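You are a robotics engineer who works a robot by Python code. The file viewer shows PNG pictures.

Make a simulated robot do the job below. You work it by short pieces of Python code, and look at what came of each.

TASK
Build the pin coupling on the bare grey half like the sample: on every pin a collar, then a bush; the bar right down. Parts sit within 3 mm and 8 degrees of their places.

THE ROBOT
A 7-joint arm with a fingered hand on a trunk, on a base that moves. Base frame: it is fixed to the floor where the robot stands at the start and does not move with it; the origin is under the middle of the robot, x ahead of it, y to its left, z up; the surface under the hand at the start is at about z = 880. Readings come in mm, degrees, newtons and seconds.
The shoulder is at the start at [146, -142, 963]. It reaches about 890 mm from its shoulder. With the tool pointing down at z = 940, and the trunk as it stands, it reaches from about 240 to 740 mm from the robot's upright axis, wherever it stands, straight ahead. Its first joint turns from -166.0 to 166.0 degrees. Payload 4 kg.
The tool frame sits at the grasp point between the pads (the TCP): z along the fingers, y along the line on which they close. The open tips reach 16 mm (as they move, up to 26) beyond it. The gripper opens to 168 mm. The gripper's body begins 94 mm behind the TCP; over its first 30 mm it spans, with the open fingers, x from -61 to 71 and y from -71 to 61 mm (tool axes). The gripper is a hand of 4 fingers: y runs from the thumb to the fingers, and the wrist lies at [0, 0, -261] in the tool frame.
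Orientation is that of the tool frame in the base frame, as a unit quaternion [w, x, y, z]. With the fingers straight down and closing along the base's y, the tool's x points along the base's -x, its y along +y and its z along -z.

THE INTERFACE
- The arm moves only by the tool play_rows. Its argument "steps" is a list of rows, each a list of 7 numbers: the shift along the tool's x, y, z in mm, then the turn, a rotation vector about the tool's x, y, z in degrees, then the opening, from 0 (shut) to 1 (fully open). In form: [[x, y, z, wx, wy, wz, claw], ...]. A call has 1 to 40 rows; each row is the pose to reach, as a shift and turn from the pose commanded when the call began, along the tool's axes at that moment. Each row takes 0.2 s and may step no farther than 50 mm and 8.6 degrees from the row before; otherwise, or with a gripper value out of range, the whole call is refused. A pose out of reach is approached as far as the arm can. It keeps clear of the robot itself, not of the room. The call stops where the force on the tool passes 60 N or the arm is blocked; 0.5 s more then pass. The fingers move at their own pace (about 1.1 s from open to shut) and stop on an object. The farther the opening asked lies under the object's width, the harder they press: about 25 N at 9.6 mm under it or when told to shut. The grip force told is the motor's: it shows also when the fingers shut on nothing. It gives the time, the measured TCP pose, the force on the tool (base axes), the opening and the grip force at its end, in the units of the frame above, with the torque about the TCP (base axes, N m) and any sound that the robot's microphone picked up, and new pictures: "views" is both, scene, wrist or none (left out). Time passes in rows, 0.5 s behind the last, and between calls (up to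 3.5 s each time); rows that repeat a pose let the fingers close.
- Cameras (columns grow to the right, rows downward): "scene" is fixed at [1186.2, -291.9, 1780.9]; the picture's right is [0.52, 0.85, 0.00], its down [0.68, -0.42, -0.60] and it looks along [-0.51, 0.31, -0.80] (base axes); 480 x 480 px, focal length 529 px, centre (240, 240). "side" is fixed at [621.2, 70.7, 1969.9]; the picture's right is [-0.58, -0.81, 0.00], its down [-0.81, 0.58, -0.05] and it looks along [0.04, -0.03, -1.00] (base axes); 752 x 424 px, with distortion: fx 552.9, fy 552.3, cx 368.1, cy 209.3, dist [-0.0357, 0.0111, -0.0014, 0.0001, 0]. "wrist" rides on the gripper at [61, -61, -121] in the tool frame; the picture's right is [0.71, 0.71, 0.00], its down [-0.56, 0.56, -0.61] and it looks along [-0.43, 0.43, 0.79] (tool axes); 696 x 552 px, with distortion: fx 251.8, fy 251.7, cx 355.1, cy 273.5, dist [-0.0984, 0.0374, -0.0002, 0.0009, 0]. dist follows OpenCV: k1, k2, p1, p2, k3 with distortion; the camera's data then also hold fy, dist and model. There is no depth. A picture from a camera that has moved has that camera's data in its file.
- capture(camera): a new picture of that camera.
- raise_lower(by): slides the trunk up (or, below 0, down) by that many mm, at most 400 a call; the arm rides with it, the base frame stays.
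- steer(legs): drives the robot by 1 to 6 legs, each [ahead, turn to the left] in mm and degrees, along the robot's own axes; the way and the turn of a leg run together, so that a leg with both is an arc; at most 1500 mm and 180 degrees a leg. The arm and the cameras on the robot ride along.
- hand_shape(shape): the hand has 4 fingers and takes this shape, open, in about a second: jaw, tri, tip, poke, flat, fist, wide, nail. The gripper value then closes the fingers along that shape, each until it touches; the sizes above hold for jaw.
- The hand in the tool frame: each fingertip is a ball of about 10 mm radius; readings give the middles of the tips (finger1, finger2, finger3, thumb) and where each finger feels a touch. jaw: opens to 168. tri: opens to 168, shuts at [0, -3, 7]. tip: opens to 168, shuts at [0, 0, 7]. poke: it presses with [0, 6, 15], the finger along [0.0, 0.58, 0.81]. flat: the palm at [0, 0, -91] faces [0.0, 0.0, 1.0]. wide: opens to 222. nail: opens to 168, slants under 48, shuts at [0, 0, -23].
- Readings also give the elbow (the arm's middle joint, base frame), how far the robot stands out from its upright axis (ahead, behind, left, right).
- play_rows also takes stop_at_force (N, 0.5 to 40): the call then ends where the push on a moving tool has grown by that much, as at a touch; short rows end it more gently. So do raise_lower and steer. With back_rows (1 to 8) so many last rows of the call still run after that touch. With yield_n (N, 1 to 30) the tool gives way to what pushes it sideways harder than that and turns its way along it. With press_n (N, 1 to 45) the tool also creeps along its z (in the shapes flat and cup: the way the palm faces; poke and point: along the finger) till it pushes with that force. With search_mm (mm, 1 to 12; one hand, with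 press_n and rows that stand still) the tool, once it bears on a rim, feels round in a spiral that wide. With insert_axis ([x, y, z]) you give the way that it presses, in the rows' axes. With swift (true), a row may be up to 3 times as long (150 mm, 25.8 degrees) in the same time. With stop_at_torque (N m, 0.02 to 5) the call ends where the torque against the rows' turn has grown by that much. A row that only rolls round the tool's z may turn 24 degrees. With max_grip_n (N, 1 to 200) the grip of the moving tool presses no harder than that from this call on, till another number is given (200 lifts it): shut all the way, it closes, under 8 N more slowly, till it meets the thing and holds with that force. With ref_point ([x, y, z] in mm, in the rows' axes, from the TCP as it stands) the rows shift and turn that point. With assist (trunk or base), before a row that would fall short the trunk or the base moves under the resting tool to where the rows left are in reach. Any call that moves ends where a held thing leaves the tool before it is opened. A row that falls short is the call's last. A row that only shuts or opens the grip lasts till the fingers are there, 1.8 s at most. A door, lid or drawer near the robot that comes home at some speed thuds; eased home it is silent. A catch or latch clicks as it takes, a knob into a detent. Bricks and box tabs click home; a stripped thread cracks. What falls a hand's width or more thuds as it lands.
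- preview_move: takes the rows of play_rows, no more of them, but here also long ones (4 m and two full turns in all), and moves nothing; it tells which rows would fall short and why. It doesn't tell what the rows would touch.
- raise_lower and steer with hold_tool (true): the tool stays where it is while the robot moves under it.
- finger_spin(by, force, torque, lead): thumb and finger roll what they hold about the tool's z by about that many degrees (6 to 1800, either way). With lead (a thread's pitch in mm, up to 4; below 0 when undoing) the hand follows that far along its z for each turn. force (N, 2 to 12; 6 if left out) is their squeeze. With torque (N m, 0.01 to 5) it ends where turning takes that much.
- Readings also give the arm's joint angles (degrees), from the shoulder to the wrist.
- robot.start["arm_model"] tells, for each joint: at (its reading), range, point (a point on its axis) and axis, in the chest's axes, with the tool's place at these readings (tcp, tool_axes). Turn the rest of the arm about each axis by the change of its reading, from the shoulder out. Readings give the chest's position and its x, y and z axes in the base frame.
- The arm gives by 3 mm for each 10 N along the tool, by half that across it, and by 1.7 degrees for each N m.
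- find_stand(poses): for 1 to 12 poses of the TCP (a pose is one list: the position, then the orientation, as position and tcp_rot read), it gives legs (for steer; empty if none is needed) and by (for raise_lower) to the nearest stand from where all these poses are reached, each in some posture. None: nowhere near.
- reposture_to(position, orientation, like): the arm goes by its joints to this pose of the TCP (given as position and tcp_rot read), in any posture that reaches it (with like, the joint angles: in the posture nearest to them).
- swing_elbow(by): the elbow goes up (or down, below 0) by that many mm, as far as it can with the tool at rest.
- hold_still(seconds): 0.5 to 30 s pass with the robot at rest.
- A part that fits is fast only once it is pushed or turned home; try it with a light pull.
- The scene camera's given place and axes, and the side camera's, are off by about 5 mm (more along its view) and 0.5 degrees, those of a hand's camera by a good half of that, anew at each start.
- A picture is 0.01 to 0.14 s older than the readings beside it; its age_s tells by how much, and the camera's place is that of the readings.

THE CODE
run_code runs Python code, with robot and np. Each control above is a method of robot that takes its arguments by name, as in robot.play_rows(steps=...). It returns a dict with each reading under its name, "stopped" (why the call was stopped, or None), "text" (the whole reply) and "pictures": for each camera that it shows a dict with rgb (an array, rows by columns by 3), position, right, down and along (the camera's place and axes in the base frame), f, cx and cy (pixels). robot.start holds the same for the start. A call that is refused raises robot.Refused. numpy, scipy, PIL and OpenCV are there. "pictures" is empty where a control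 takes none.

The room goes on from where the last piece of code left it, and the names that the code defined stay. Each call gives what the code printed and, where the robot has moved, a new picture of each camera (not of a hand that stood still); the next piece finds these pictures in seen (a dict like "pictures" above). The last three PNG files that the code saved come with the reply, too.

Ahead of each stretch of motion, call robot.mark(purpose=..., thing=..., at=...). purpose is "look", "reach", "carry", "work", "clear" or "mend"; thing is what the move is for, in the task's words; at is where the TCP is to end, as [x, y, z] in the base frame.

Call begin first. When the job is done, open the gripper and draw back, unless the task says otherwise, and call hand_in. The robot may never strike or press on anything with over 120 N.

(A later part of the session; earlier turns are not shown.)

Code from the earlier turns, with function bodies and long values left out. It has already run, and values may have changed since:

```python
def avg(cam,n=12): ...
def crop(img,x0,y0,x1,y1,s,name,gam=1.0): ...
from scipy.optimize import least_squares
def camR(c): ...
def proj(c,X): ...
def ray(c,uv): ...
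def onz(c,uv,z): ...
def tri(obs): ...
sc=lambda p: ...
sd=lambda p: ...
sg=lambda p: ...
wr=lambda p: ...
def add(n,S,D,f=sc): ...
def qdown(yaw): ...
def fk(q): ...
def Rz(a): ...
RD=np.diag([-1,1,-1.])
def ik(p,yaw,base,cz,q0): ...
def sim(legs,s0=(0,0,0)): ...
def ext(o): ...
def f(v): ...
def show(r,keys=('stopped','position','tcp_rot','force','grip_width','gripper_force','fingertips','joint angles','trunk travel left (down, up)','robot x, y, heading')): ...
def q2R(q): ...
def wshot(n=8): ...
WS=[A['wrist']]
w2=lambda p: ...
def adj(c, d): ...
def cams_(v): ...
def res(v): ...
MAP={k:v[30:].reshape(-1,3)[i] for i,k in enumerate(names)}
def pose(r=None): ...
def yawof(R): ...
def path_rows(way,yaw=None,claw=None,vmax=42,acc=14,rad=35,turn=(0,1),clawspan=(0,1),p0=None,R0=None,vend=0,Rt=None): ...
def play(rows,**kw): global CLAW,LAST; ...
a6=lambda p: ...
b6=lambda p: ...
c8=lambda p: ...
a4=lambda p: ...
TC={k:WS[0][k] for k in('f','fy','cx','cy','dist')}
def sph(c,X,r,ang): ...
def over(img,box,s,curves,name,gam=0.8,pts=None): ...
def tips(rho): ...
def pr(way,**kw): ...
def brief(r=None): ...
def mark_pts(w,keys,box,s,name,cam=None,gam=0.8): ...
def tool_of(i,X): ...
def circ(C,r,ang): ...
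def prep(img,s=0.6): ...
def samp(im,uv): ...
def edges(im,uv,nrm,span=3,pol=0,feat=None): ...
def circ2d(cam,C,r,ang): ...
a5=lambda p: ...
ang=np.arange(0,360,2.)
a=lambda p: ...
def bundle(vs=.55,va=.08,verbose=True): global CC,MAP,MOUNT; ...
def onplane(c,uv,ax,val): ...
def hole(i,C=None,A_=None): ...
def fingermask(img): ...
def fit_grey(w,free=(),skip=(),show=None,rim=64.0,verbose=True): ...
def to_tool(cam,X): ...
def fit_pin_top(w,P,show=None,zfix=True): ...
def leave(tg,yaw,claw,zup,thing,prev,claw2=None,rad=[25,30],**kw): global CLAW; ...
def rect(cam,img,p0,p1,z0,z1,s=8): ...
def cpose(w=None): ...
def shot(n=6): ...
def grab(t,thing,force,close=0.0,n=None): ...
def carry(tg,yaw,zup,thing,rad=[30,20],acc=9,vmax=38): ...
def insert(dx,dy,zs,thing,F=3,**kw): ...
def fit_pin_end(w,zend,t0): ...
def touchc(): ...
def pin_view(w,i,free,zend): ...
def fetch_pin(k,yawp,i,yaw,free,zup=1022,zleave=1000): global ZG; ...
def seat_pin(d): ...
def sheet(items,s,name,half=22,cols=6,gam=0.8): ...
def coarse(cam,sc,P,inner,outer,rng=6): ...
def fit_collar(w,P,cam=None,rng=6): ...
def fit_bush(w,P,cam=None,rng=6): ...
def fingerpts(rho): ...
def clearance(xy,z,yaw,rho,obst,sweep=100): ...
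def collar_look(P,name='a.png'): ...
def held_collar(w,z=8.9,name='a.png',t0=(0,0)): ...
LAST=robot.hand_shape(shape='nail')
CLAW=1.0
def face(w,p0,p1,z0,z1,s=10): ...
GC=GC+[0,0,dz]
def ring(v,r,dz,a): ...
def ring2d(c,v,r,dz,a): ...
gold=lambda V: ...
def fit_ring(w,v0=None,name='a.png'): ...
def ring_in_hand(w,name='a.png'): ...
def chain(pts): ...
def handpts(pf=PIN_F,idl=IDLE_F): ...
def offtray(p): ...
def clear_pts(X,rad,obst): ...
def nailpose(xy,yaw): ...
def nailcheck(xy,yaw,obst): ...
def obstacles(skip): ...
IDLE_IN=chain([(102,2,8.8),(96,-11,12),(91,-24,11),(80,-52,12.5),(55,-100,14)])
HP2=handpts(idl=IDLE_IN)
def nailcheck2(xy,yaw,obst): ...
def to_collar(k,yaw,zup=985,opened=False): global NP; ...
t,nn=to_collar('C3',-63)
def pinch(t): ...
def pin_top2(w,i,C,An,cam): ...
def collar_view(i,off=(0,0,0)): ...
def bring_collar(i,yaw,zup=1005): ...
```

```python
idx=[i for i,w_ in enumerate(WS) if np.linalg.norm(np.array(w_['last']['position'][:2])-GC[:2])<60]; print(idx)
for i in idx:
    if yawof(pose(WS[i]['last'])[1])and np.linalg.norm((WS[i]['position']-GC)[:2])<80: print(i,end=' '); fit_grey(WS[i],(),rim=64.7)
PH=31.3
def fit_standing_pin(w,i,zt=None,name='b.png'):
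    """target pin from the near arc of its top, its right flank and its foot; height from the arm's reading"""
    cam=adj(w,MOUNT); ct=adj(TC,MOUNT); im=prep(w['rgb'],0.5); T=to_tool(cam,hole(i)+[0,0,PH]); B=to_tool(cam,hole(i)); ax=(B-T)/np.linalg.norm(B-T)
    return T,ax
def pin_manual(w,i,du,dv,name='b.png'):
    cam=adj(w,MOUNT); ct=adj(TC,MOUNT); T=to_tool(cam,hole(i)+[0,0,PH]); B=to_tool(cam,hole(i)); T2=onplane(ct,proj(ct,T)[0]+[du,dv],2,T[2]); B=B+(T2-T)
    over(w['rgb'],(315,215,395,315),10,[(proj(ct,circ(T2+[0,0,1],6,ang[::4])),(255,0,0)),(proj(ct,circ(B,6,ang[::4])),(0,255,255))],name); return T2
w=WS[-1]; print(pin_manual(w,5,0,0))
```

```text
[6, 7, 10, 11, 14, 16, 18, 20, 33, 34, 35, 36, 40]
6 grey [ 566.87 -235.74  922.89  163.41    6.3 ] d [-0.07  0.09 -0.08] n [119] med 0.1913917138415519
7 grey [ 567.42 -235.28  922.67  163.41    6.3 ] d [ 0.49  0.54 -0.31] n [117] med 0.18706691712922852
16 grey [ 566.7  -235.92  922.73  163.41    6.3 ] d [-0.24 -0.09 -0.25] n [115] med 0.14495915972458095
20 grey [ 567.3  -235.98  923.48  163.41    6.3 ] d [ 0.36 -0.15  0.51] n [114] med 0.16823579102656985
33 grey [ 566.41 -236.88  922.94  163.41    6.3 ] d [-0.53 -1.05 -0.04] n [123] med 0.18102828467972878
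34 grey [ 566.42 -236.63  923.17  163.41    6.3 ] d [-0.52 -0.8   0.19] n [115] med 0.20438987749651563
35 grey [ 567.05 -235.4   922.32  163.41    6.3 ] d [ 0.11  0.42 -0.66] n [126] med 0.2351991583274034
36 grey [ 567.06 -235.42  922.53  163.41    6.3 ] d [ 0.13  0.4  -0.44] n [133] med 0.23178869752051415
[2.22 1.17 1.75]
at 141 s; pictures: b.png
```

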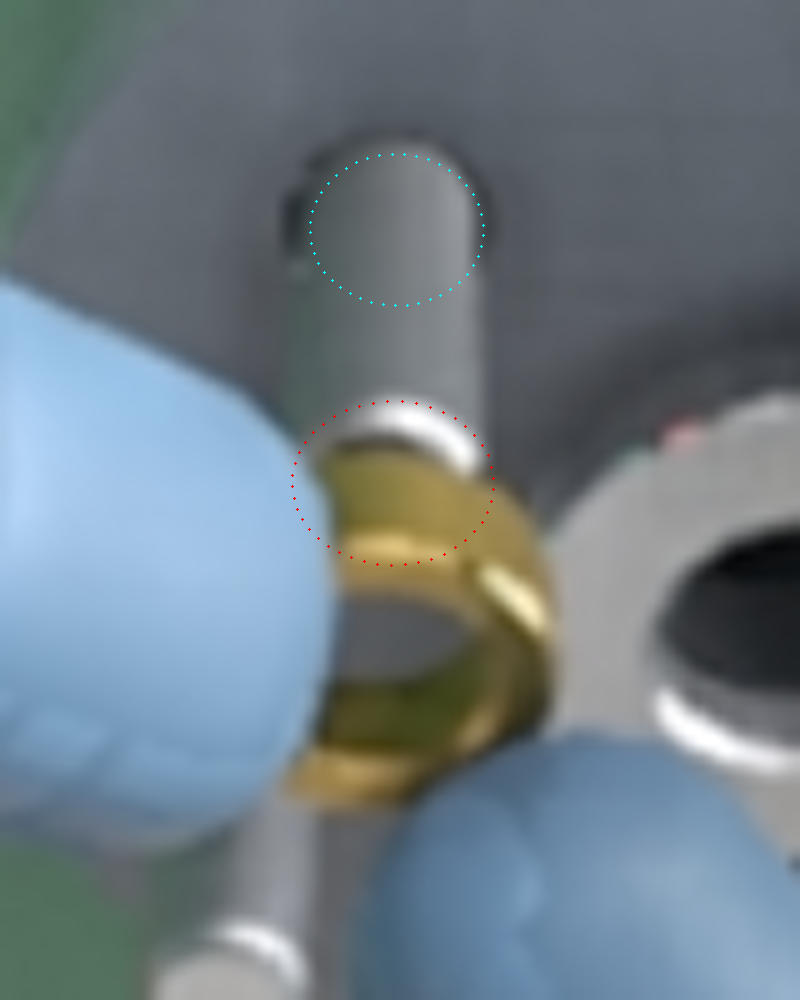

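```python
def collar_view(i):
    w=shot(); low,tl=ring_in_hand(w); cam=adj(w,MOUNT); T=to_tool(cam,hole(i)+[0,0,PH]); ct=adj(TC,MOUNT)
    if np.linalg.norm((w['position']-GC)[:2])<80:
        C,An,cam=fit_grey(w,(),rim=64.7); T=to_tool(cam,hole(i,C,An)+[0,0,PH])
    B=T+to_tool(cam,hole(i))-to_tool(cam,hole(i)+[0,0,PH]); print('pin top',T,'shift',T-low)
    over(w['rgb'],(315,215,395,315),10,[(proj(ct,circ(T+[0,0,1],6,ang[::4])),(255,0,0)),(proj(ct,circ(B,6,ang[::4])),(0,255,255))],'b.png'); return T-low
def thread(d):
    g=d[2]; insert(d[0],d[1],[g*.4,g-2.5,g,g+2.5,g+5,g+9,g+14,g+19],'collar',F=2.5)
    assert not LAST['stopped'] and LAST['touch'][1] and LAST['touch'][3]
thread([0.1,0.5,9.8])
t,nn=to_collar('C0',-6)
```

```text
t 143.0 stop None p [ 536.15 -268.2   926.25] read [536.3, -268.4, 926.5] yaw -46.8 tilt [-0.32 -0.19] F [-0.1, -0.1, 0.2] M [-0.02, -0.04, -0.02] w 11.1 gf 5.3
   tips [[101.0, 0.2, 3.0], [-0.4, 14.8, -23.7], [-101.6, 0.4, 2.7], [-0.2, -14.6, -23.7]] q [56.3, -12.3, 21.5, 104.6, 0.5, 53.8, -109.7] trunk 9.0 {'touch': [None, [1.9, 9.3, -16.2], None, [2.5, -8.6, -15.9]]}
went 29.770986671328615
t 144.4 stop None p [ 536.86 -267.79  926.29] read [536.6, -268.1, 926.5] yaw -46.5 tilt [-0.08 -0.02] F [0.5, 0.8, -0.1] M [-0.02, 0.01, -0.02] w 30.2 gf 0.1
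   tips [[123.4, -0.9, -11.8], [-0.2, 24.5, -23.4], [-122.4, 0.0, -12.5], [-0.2, -25.0, -23.1]] q [56.4, -12.2, 21.7, 104.4, 0.1, 54.0, -109.9] trunk 9.0 {'mean force': [-0.17, 0.03, -0.01]}
t 148.0 stop None p [695.01  51.27 897.65] read [695.4, 51.4, 898.2] yaw -6.2 tilt [1.98 0.09] F [-0.8, 0.0, -0.6] M [0.03, 0.01, 0.02] w 30.2 gf 0.0
   tips [[124.8, 0.4, -12.7], [-0.2, 24.5, -23.4], [-124.1, 0.2, -12.4], [-0.2, -23.8, -22.9]] q [30.7, -37.9, 0.1, 140.9, -0.7, 37.1, -98.3] trunk 9.0 {}
collar in tool [-0.49 -0.37 -0.25] map err [-0.61  0.27  0.  ] 28
at 148 s; pictures: scene, wrist, side, c.png, a.png
```

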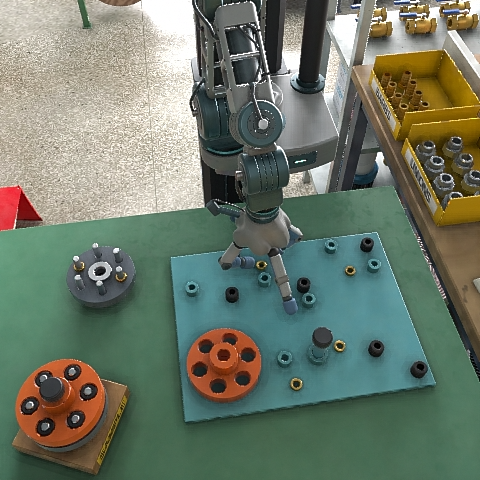

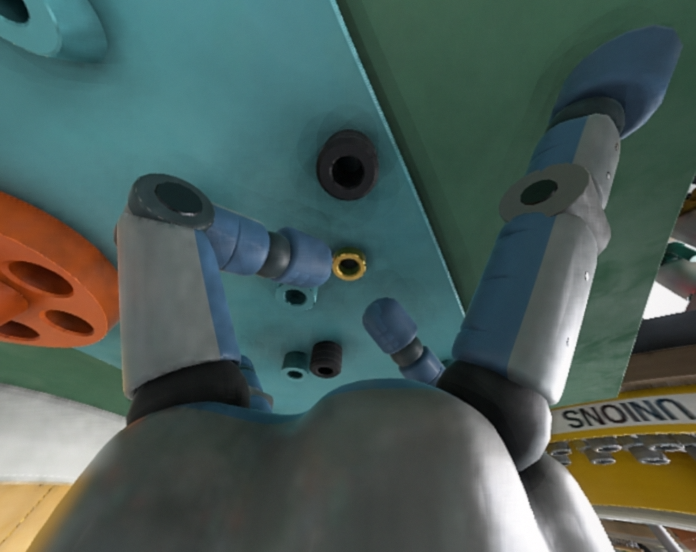

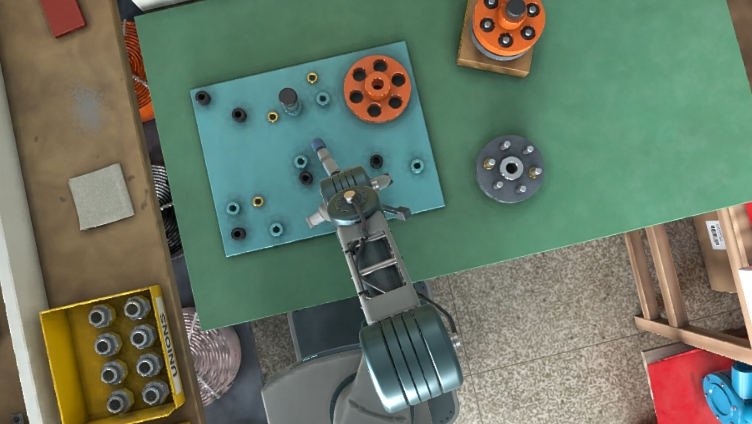

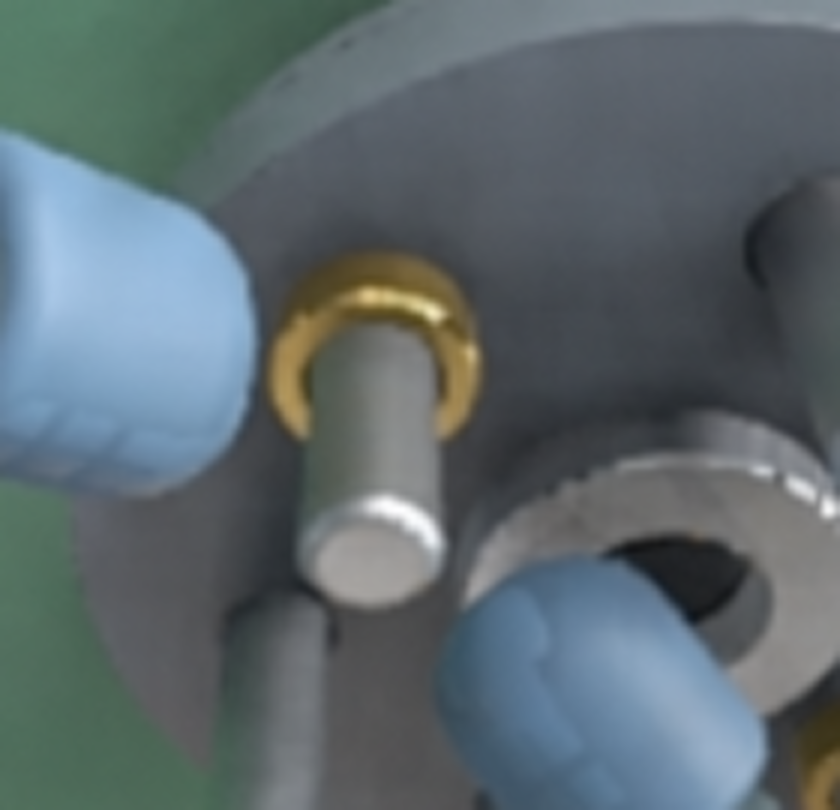

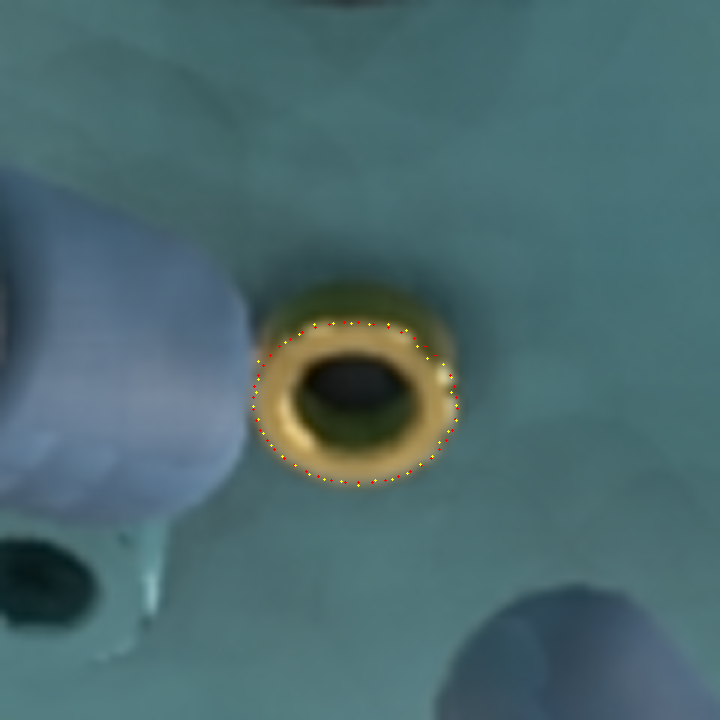

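```python
h=hole(1); print(robot.preview_move(steps=pr([[696,50,1005],[h[0],h[1],1005],[h[0],h[1],926]],yaw=10))['text'])
pinch(t+[0.6,0,0]); d=bring_collar(1,10)
```

```text
every row is in reach
fingertips at the last pose, as now bent (base frame): [[438.0, -216.0, 941.0], [555.0, -169.0, 951.0], [682.0, -172.0, 940.0], [564.0, -217.0, 951.0]]
t 149.0 stop None p [697.61  50.03 880.73] read [698.0, 50.6, 880.2] yaw -6.3 tilt [2.1 0.1] F [0.6, -0.1, 0.1] M [-0.01, -0.02, 0.05] w 30.2 gf 0.1
   tips [[124.8, 0.4, -12.7], [-0.2, 24.5, -23.4], [-123.8, -0.2, -12.9], [-0.2, -23.8, -22.9]] q [32.9, -41.0, 4.0, 140.6, -0.6, 33.4, -97.5] trunk 9.0 {'touch': [None, None, [-124.1, -0.2, -3.6], None]}
t 151.2 stop None p [698.71  50.73 880.06] read [698.3, 49.8, 880.6] yaw -6.2 tilt [2.39 0.01] F [1.0, 0.2, 9.7] M [-0.05, -0.05, -0.03] w 13.3 gf 5.0
   tips [[124.8, 0.4, -12.7], [-0.5, 16.1, -24.8], [-123.1, 0.0, -12.1], [-0.6, -15.3, -23.8]] q [32.8, -40.9, 4.4, 140.7, -0.6, 32.6, -97.5] trunk 9.0 {'mean force': [-0.24, -0.14, 6.37], 'touch': [[123.7, -0.3, -5.5], [2.6, 10.2, -17.7], [-122.8, 0.8, -4.9], [-1.6, -10.0, -18.4]]}
t 152.5 stop None p [695.95  49.75 901.64] read [696.3, 49.9, 901.3] yaw -6.2 tilt [ 1.99 -0.03] F [-0.2, 0.2, -0.1] M [0.03, 0.01, -0.02] w 13.2 gf 5.0
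   tips [[104.7, 0.2, 1.2], [0.3, 15.2, -24.5], [-105.5, 0.1, 1.1], [0.3, -14.9, -25.0]] q [35.7, -45.1, 1.3, 138.4, -0.6, 38.4, -96.1] trunk 9.0 {'touch': [None, [3.1, 9.9, -15.2], None, [0.1, -9.9, -16.6]]}
ring [ -0.42   0.76 -16.78  -0.23   2.58] lower centre [-0.06  0.8  -8.79] n [15, 11, 8, 9, 10] med 0.14589789802897013
ring top [  0.32   0.08 -17.93] low [ 0.68  0.11 -9.94] tilt [-0.23  2.58]
t 156.4 stop None p [ 559.74 -192.25  956.81] read [559.8, -192.4, 956.1] yaw 10.0 tilt [ 0.   -0.31] F [0.3, -0.9, -0.2] M [-0.04, -0.03, 0.0] w 11.1 gf 5.2
   tips [[102.3, -0.5, 2.3], [0.3, 15.2, -24.5], [-101.3, -0.5, 2.7], [0.4, -13.4, -23.7]] q [64.5, -32.8, 9.6, 114.6, 0.3, 55.5, -154.0] trunk 9.0 {'touch': [None, [2.3, 10.4, -14.4], None, [2.9, -9.5, -14.7]]}
ring [ -3.53   3.64 -11.     2.1    3.8 ] lower centre [-3.    3.35 -3.02] n [12, 11, 15, 8, 10] med 0.19190573857266593
ring top [ -0.37   0.67 -16.02] low [ 0.16  0.38 -8.04] tilt [2.1 3.8]
grey [ 567.93 -235.57  923.34  163.41    6.3 ] d [0.99 0.26 0.37] n [112] med 0.20961724716752275
pin top [ 2.07 -0.14  2.17] shift [ 1.91 -0.53 10.21]
at 156 s; pictures: scene, wrist, side, c.png, a.png, b.png
```

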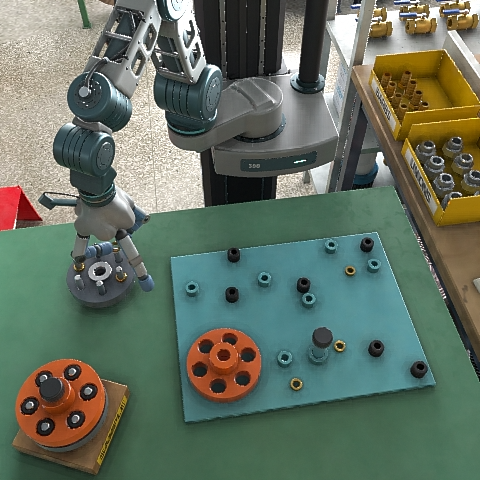

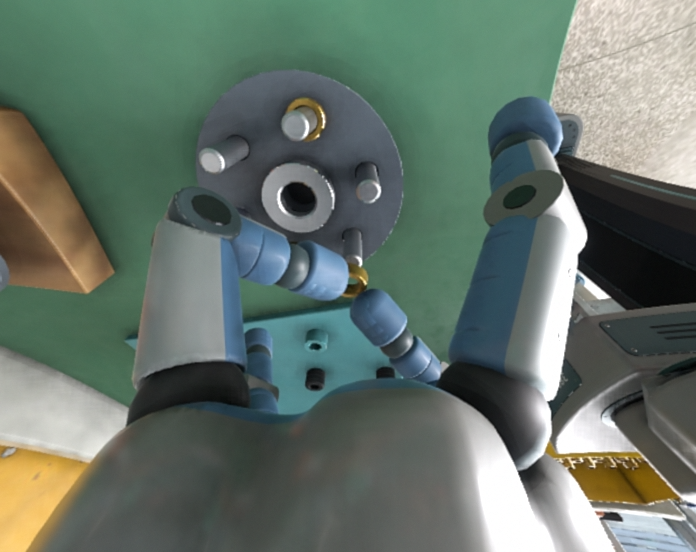

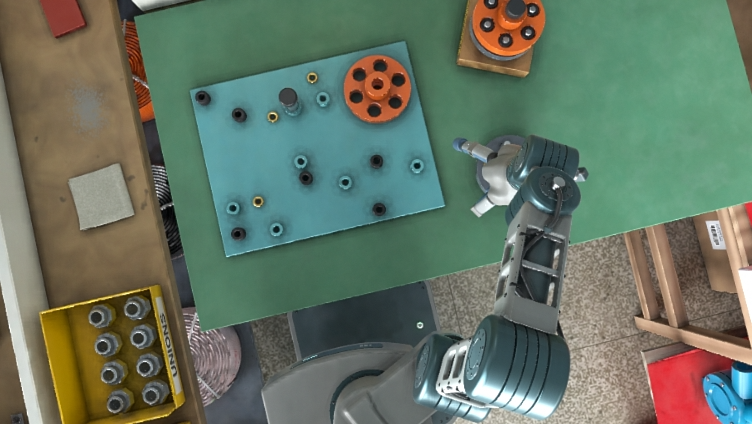

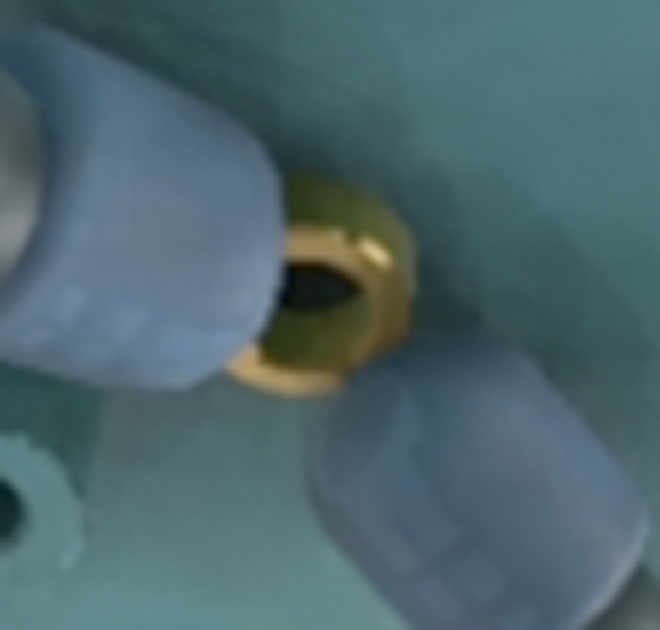

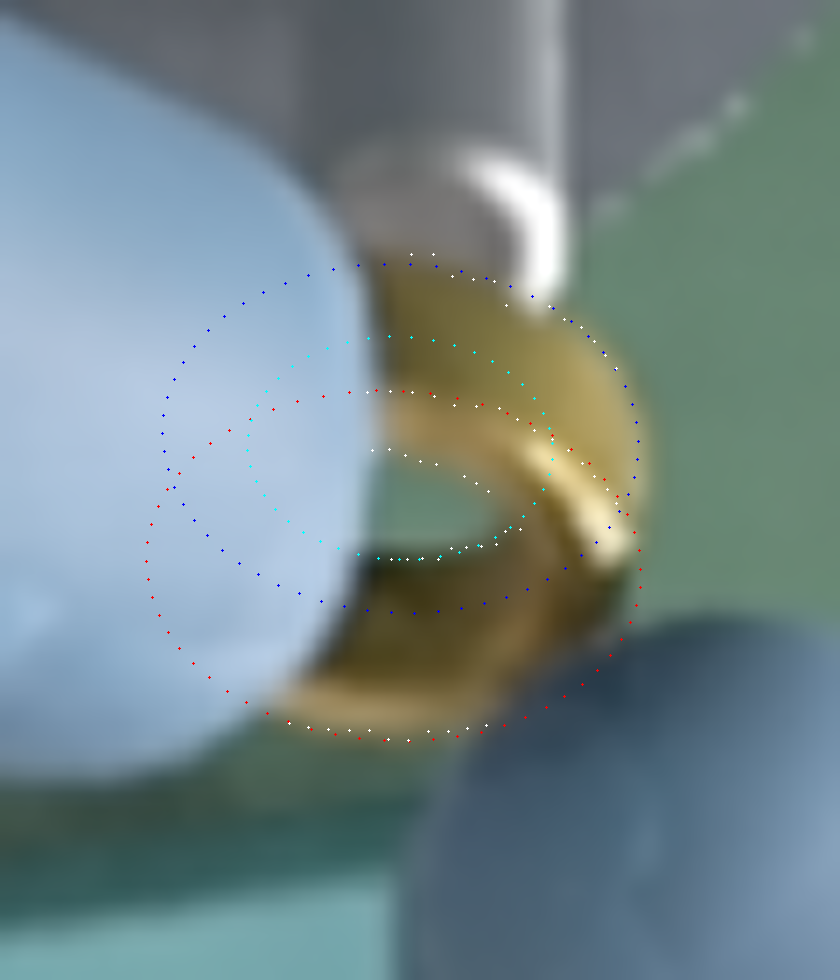

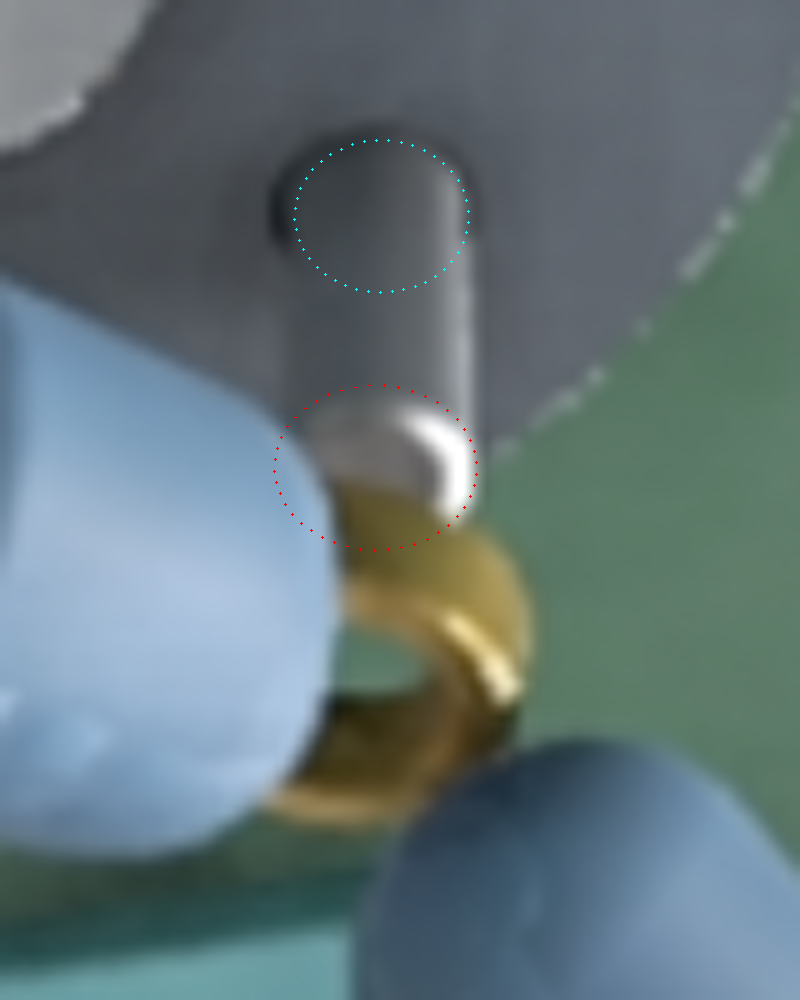

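```python
def fit_ring(w,v0=None,name='a.png',last=None):
    last=last or w['last']; ct=adj(TC,MOUNT); im=prep(w['rgb'],0.5); T=last['touch']; F=last['fingertips']; y0=(T[1][1]+T[3][1]+F[1][1]+F[3][1])/4; z0=(T[1][2]+T[3][2])/2-2
    v0=np.array([0.5,y0,z0,0,0])
    arcs=[(9.9,7.6,np.arange(-52,35,5.),-1,gold),(9.7,0,np.arange(112,166,5.),-1,gold),(9.7,0.2,np.arange(-50,15,5.),-1,gold),(6.4,0.8,np.arange(-52,0,6.),1,gold),(6.4,7.3,np.arange(85,140,6.),1,lambda V:V[...,0]-V[...,2])]
    out=[]
    for x0 in (-1,.5,2):
      for ty in (-10,0,10,20):
        v=v0+[x0-.5,0,0,0,ty]
        for span in (3,2,1.5):
            D=[]
            for r_,dz,a,pol,ft in arcs:
                u,n=ring2d(ct,v,r_,dz,a); e,g=edges(im,u,n,span,pol,ft); ok=g>3.5; D.append((r_,dz,a[ok],e[ok],n[ok]))
            f=lambda x:np.r_[np.concatenate([((proj(ct,ring(x,r_,dz,a))-e)*n).sum(1)/.35 for r_,dz,a,e,n in D if len(a)]),x[3]/2,x[4]/25,(x[2]-z0)/1.5]
            g=lambda x:f(np.r_[x[0],y0,x[1:]])
            s=least_squares(g,v[[0,2,3,4]],loss='cauchy'); v=np.r_[s.x[0],y0,s.x[1:]]
        out.append((np.exp(-s.fun**2/4).sum(),v,D))
    sc_,v,D=max(out,key=lambda o:o[0]); low=ring(v,0,8,np.array([0.]))[0]; print('ring',v,'low',low,'score',round(sc_),[len(d_[2]) for d_ in D],'touch x',T[1][0],T[3][0])
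    if name: over(w['rgb'],(322,245,382,315),14,[(proj(ct,ring(v,9.8,0,ang[::3])),(255,0,0)),(proj(ct,ring(v,9.9,7.6,ang[::3])),(0,0,255)),(proj(ct,ring(v,6.4,7.3,ang[::4])),(0,255,255)),(proj(ct,ring(v,6.4,.8,ang[::4])),(0,255,0))]+[(d_[3],(255,255,255)) for d_ in D],name,0.7)
    return v,low
def ring_in_hand(w,name='a.png'):
    v,low=fit_ring(w,name=name); return low,v[3:]
for i in (33,34,39,40,len(WS)-2): fit_ring(WS[i],name=None)
v,low=fit_ring(WS[-1])
```

```text
ring [  0.35   0.23 -15.86   0.29  -2.18] low [ 0.05  0.18 -7.86] score 47 [18, 10, 13, 9, 10] touch x 0.2 0.9
ring [  0.52   0.1  -16.09   0.44  -1.75] low [ 0.28  0.04 -8.09] score 40 [11, 10, 13, 8, 10] touch x -0.2 1.2
ring [  1.96   0.18 -16.67   1.5    2.15] low [ 2.26 -0.03 -8.68] score 44 [18, 10, 11, 9, 10] touch x 2.2 1.9
ring [  1.53   0.38 -16.     2.07   2.66] low [ 1.9   0.09 -8.02] score 41 [18, 7, 1, 9, 10] touch x 2.2 1.9
ring [  0.29   0.07 -18.     0.03   3.07] low [  0.72   0.07 -10.01] score 53 [18, 11, 9, 9, 10] touch x 3.1 0.1
ring [ -1.09   0.68 -15.58   1.52   5.86] low [-0.28  0.46 -7.63] score 45 [15, 11, 12, 8, 10] touch x 2.3 2.9
at 156 s; pictures: a.png
```

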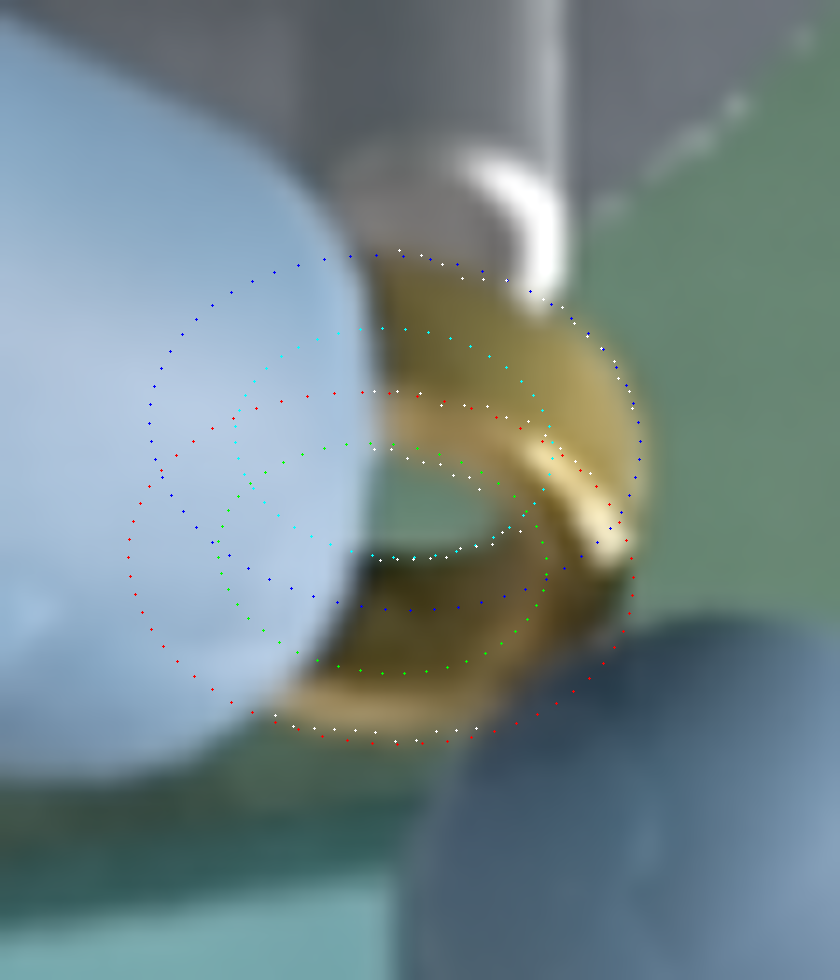

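```python
def thread(d,low=None,ty=0):
    g=d[2]; zs=[g*.4,g-2.5,g,g+2.5,g+5,g+9,g+14,g+19]; p0,R0=cpose()
    rows=[[float(d[0]*f),float(d[1]*f),float(z),0,float(ty*f),0,CLAW] for z,f in zip(zs,[.7]+[1]*7)]
    robot.mark(purpose='carry',thing='collar',at=[float(x) for x in p0+R0@[d[0],d[1],zs[-1]]])
    kw={} if low is None else dict(ref_point=[float(x) for x in low])
    play(rows,stop_at_force=2.5,**kw); brief()
    assert not LAST['stopped'] and LAST['touch'][1] and LAST['touch'][3]
thread([1.7,-0.1,9.8],[0,0.4,-7.6],-4)
t,nn=to_collar('C5',-12,zup=990)
```

```text
t 158.4 stop None p [ 557.44 -192.97  927.82] read [557.3, -192.8, 927.9] yaw 10.2 tilt [3.99 0.75] F [-0.5, 0.2, -0.2] M [-0.04, -0.01, 0.01] w 11.1 gf 5.0
   tips [[102.3, -0.5, 2.3], [0.3, 15.2, -24.5], [-101.3, -0.5, 2.7], [0.4, -13.4, -23.7]] q [66.8, -31.6, 12.2, 117.9, -5.7, 48.2, -153.2] trunk 9.0 {'touch': [None, [1.0, 9.0, -17.0], None, [2.2, -7.8, -17.5]]}
t 159.8 stop None p [ 557.42 -193.03  928.05] read [557.3, -192.9, 928.1] yaw 10.1 tilt [4.   0.67] F [-0.4, -0.2, -0.1] M [-0.02, 0.02, 0.01] w 29.5 gf 0.2
   tips [[123.1, 0.2, -11.4], [0.1, 23.6, -22.4], [-123.1, 0.2, -11.9], [0.2, -24.1, -23.5]] q [66.8, -31.6, 12.1, 117.9, -5.6, 48.2, -153.2] trunk 9.0 {'mean force': [0.16, -0.15, -0.25]}
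t 163.5 stop None p [938.08 -30.27 897.28] read [938.2, -30.5, 898.0] yaw -12.0 tilt [-1.91  0.28] F [0.1, -0.8, 0.1] M [-0.01, 0.01, -0.03] w 29.5 gf 0.0
   tips [[124.3, 0.1, -12.6], [0.1, 23.6, -22.4], [-124.2, -0.1, -12.5], [0.2, -24.1, -23.5]] q [18.8, -21.3, 49.5, 64.0, 0.8, 68.4, -98.4] trunk 9.0 {}
collar in tool [-1.05  0.02 -0.6 ] map err [0.51 0.5  0.  ] 31
at 164 s; pictures: scene, wrist, side, c.png, a.png
```

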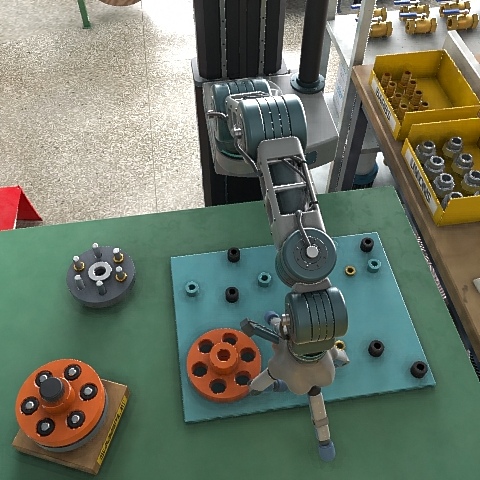

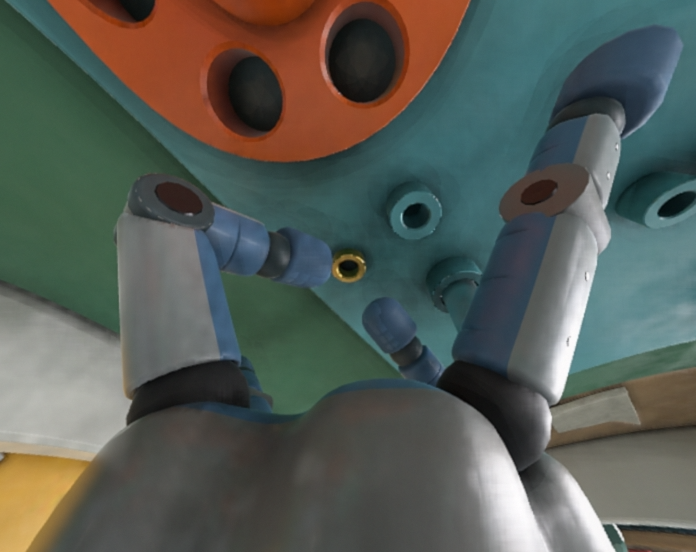

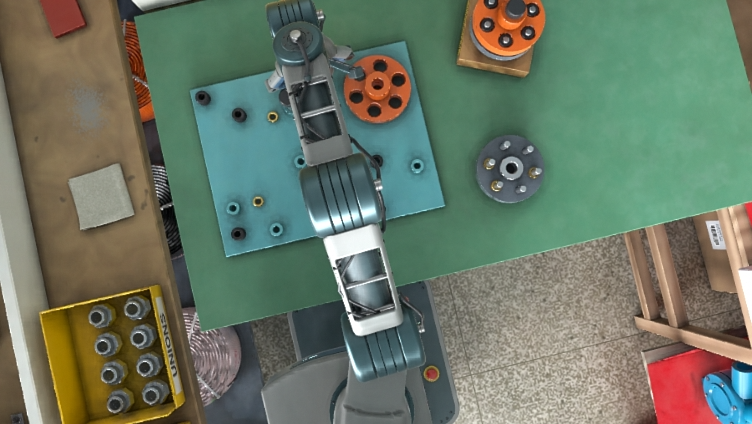

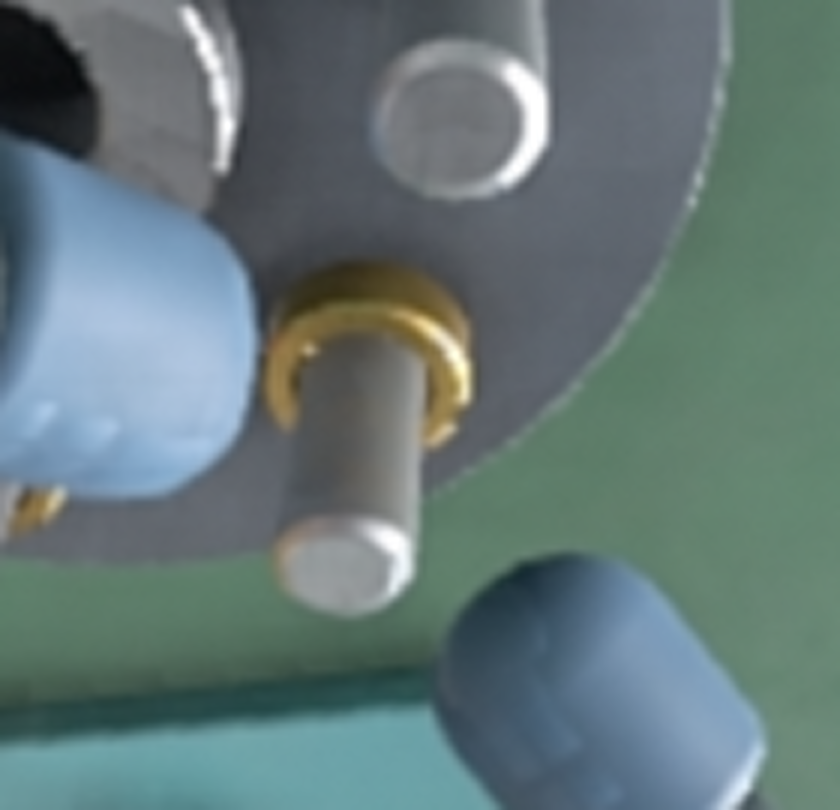

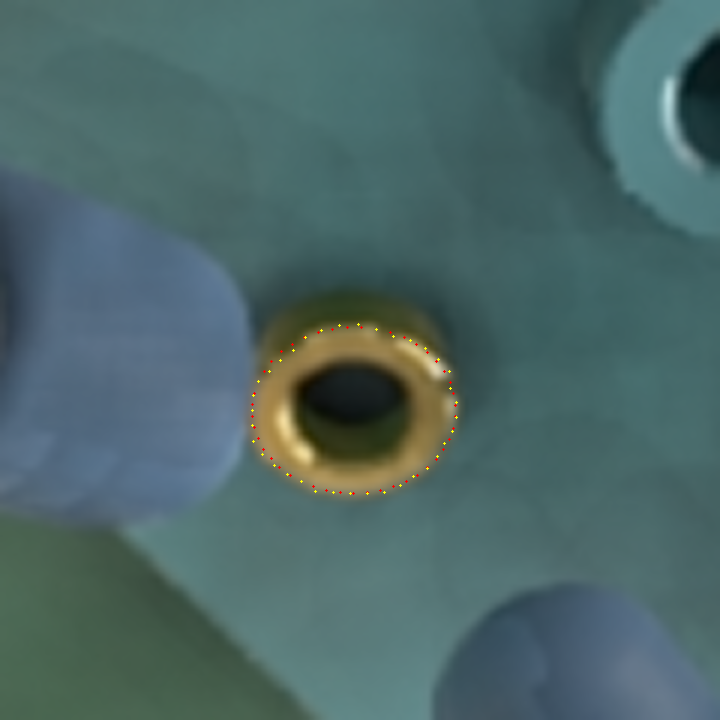

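```python
def pinch(t,guard=False):
    p0,R0=cpose(); dz=t[2]+17.4; robot.mark(purpose='reach',thing='collar',at=[float(x) for x in p0+R0@[t[0],t[1],dz+1]])
    play([[float(t[0]*f),float(t[1]*f),float(dz*g),0,0,0,CLAW] for f,g in ((.6,.3),(1,.7),(1,1))],**(dict(stop_at_force=2.5) if guard else {})); brief()
    assert cpose()[0][2]<882.5
    play([[0,0,0,0,0,0,CLAW]]*3+[[0,0,0,0,0,0,0.]],press_n=8,max_grip_n=5); brief()
    w=shot(3); crop(w['rgb'],300,235,410,340,6,'c.png',0.7)
    T=LAST['touch']; assert T[1] and T[3] and T[1][1]-T[3][1]>15
pinch(t+[0.2,0,0],True); d=bring_collar(4,10,zup=1010)
```

```text
t 164.7 stop None p [937.68 -30.65 880.6 ] read [937.5, -30.5, 881.4] yaw -11.9 tilt [-1.97  0.26] F [0.0, 0.4, 0.5] M [0.02, 0.08, 0.02] w 29.5 gf 0.1
   tips [[124.7, 0.5, -13.7], [0.1, 23.6, -22.4], [-124.2, -0.1, -12.5], [0.2, -24.1, -23.5]] q [18.7, -21.2, 51.2, 64.3, 0.8, 66.4, -98.4] trunk 9.0 {'touch': [[124.7, 0.0, -5.0], None, None, None]}
t 166.7 stop None p [938.31 -31.57 879.43] read [938.7, -31.1, 879.7] yaw -12.0 tilt [-1.95  0.28] F [-1.2, -0.9, 9.9] M [0.05, 0.21, 0.03] w 14.4 gf 4.8
   tips [[124.6, 0.1, -13.3], [0.1, 15.7, -24.5], [-123.3, -0.7, -11.8], [-0.1, -14.7, -24.9]] q [18.7, -21.2, 51.5, 64.2, 0.9, 66.3, -98.5] trunk 9.0 {'mean force': [0.13, -0.16, 6.5], 'touch': [[124.0, 0.1, -5.9], [1.1, 10.0, -16.8], [-123.2, -0.3, -4.0], [-0.1, -8.4, -17.4]]}
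t 168.0 stop None p [938.38 -31.27 901.57] read [938.7, -31.3, 902.0] yaw -12.0 tilt [-1.82  0.28] F [0.1, -0.7, -0.1] M [-0.02, 0.0, -0.03] w 13.2 gf 5.0
   tips [[106.3, 0.5, -0.1], [0.4, 15.5, -24.3], [-105.2, 0.2, 0.7], [0.1, -15.5, -24.5]] q [18.5, -20.8, 49.4, 63.5, 0.9, 68.9, -98.6] trunk 9.0 {'touch': [None, [0.7, 10.6, -15.9], None, [-0.1, -9.4, -14.4]]}
ring [  0.33   0.3  -17.23  -1.04  -4.24] low [-0.26  0.45 -9.25] score 50 [18, 11, 12, 9, 10] touch x 0.7 -0.1
t 173.0 stop None p [ 577.67 -279.94  955.51] read [578.3, -279.8, 956.1] yaw 9.9 tilt [-0.25  0.15] F [-0.8, 0.0, -0.6] M [0.01, 0.0, -0.01] w 12.9 gf 5.4
   tips [[102.2, 0.1, 3.0], [-0.1, 15.5, -24.6], [-102.0, 0.1, 3.0], [0.1, -15.5, -24.5]] q [57.8, -18.8, 24.8, 93.1, 0.2, 62.3, -161.3] trunk 9.0 {'touch': [None, [1.2, 9.7, -15.0], None, [0.0, -10.2, -15.1]]}
ring [  1.37  -0.12 -18.18   2.94  -6.67] low [  0.44  -0.53 -10.24] score 44 [11, 10, 13, 9, 10] touch x 1.2 0.0
pin top [0.29 1.38 1.24] shift [-0.15  1.91 11.49]
at 173 s; pictures: scene, wrist, side, c.png, a.png, b.png
```

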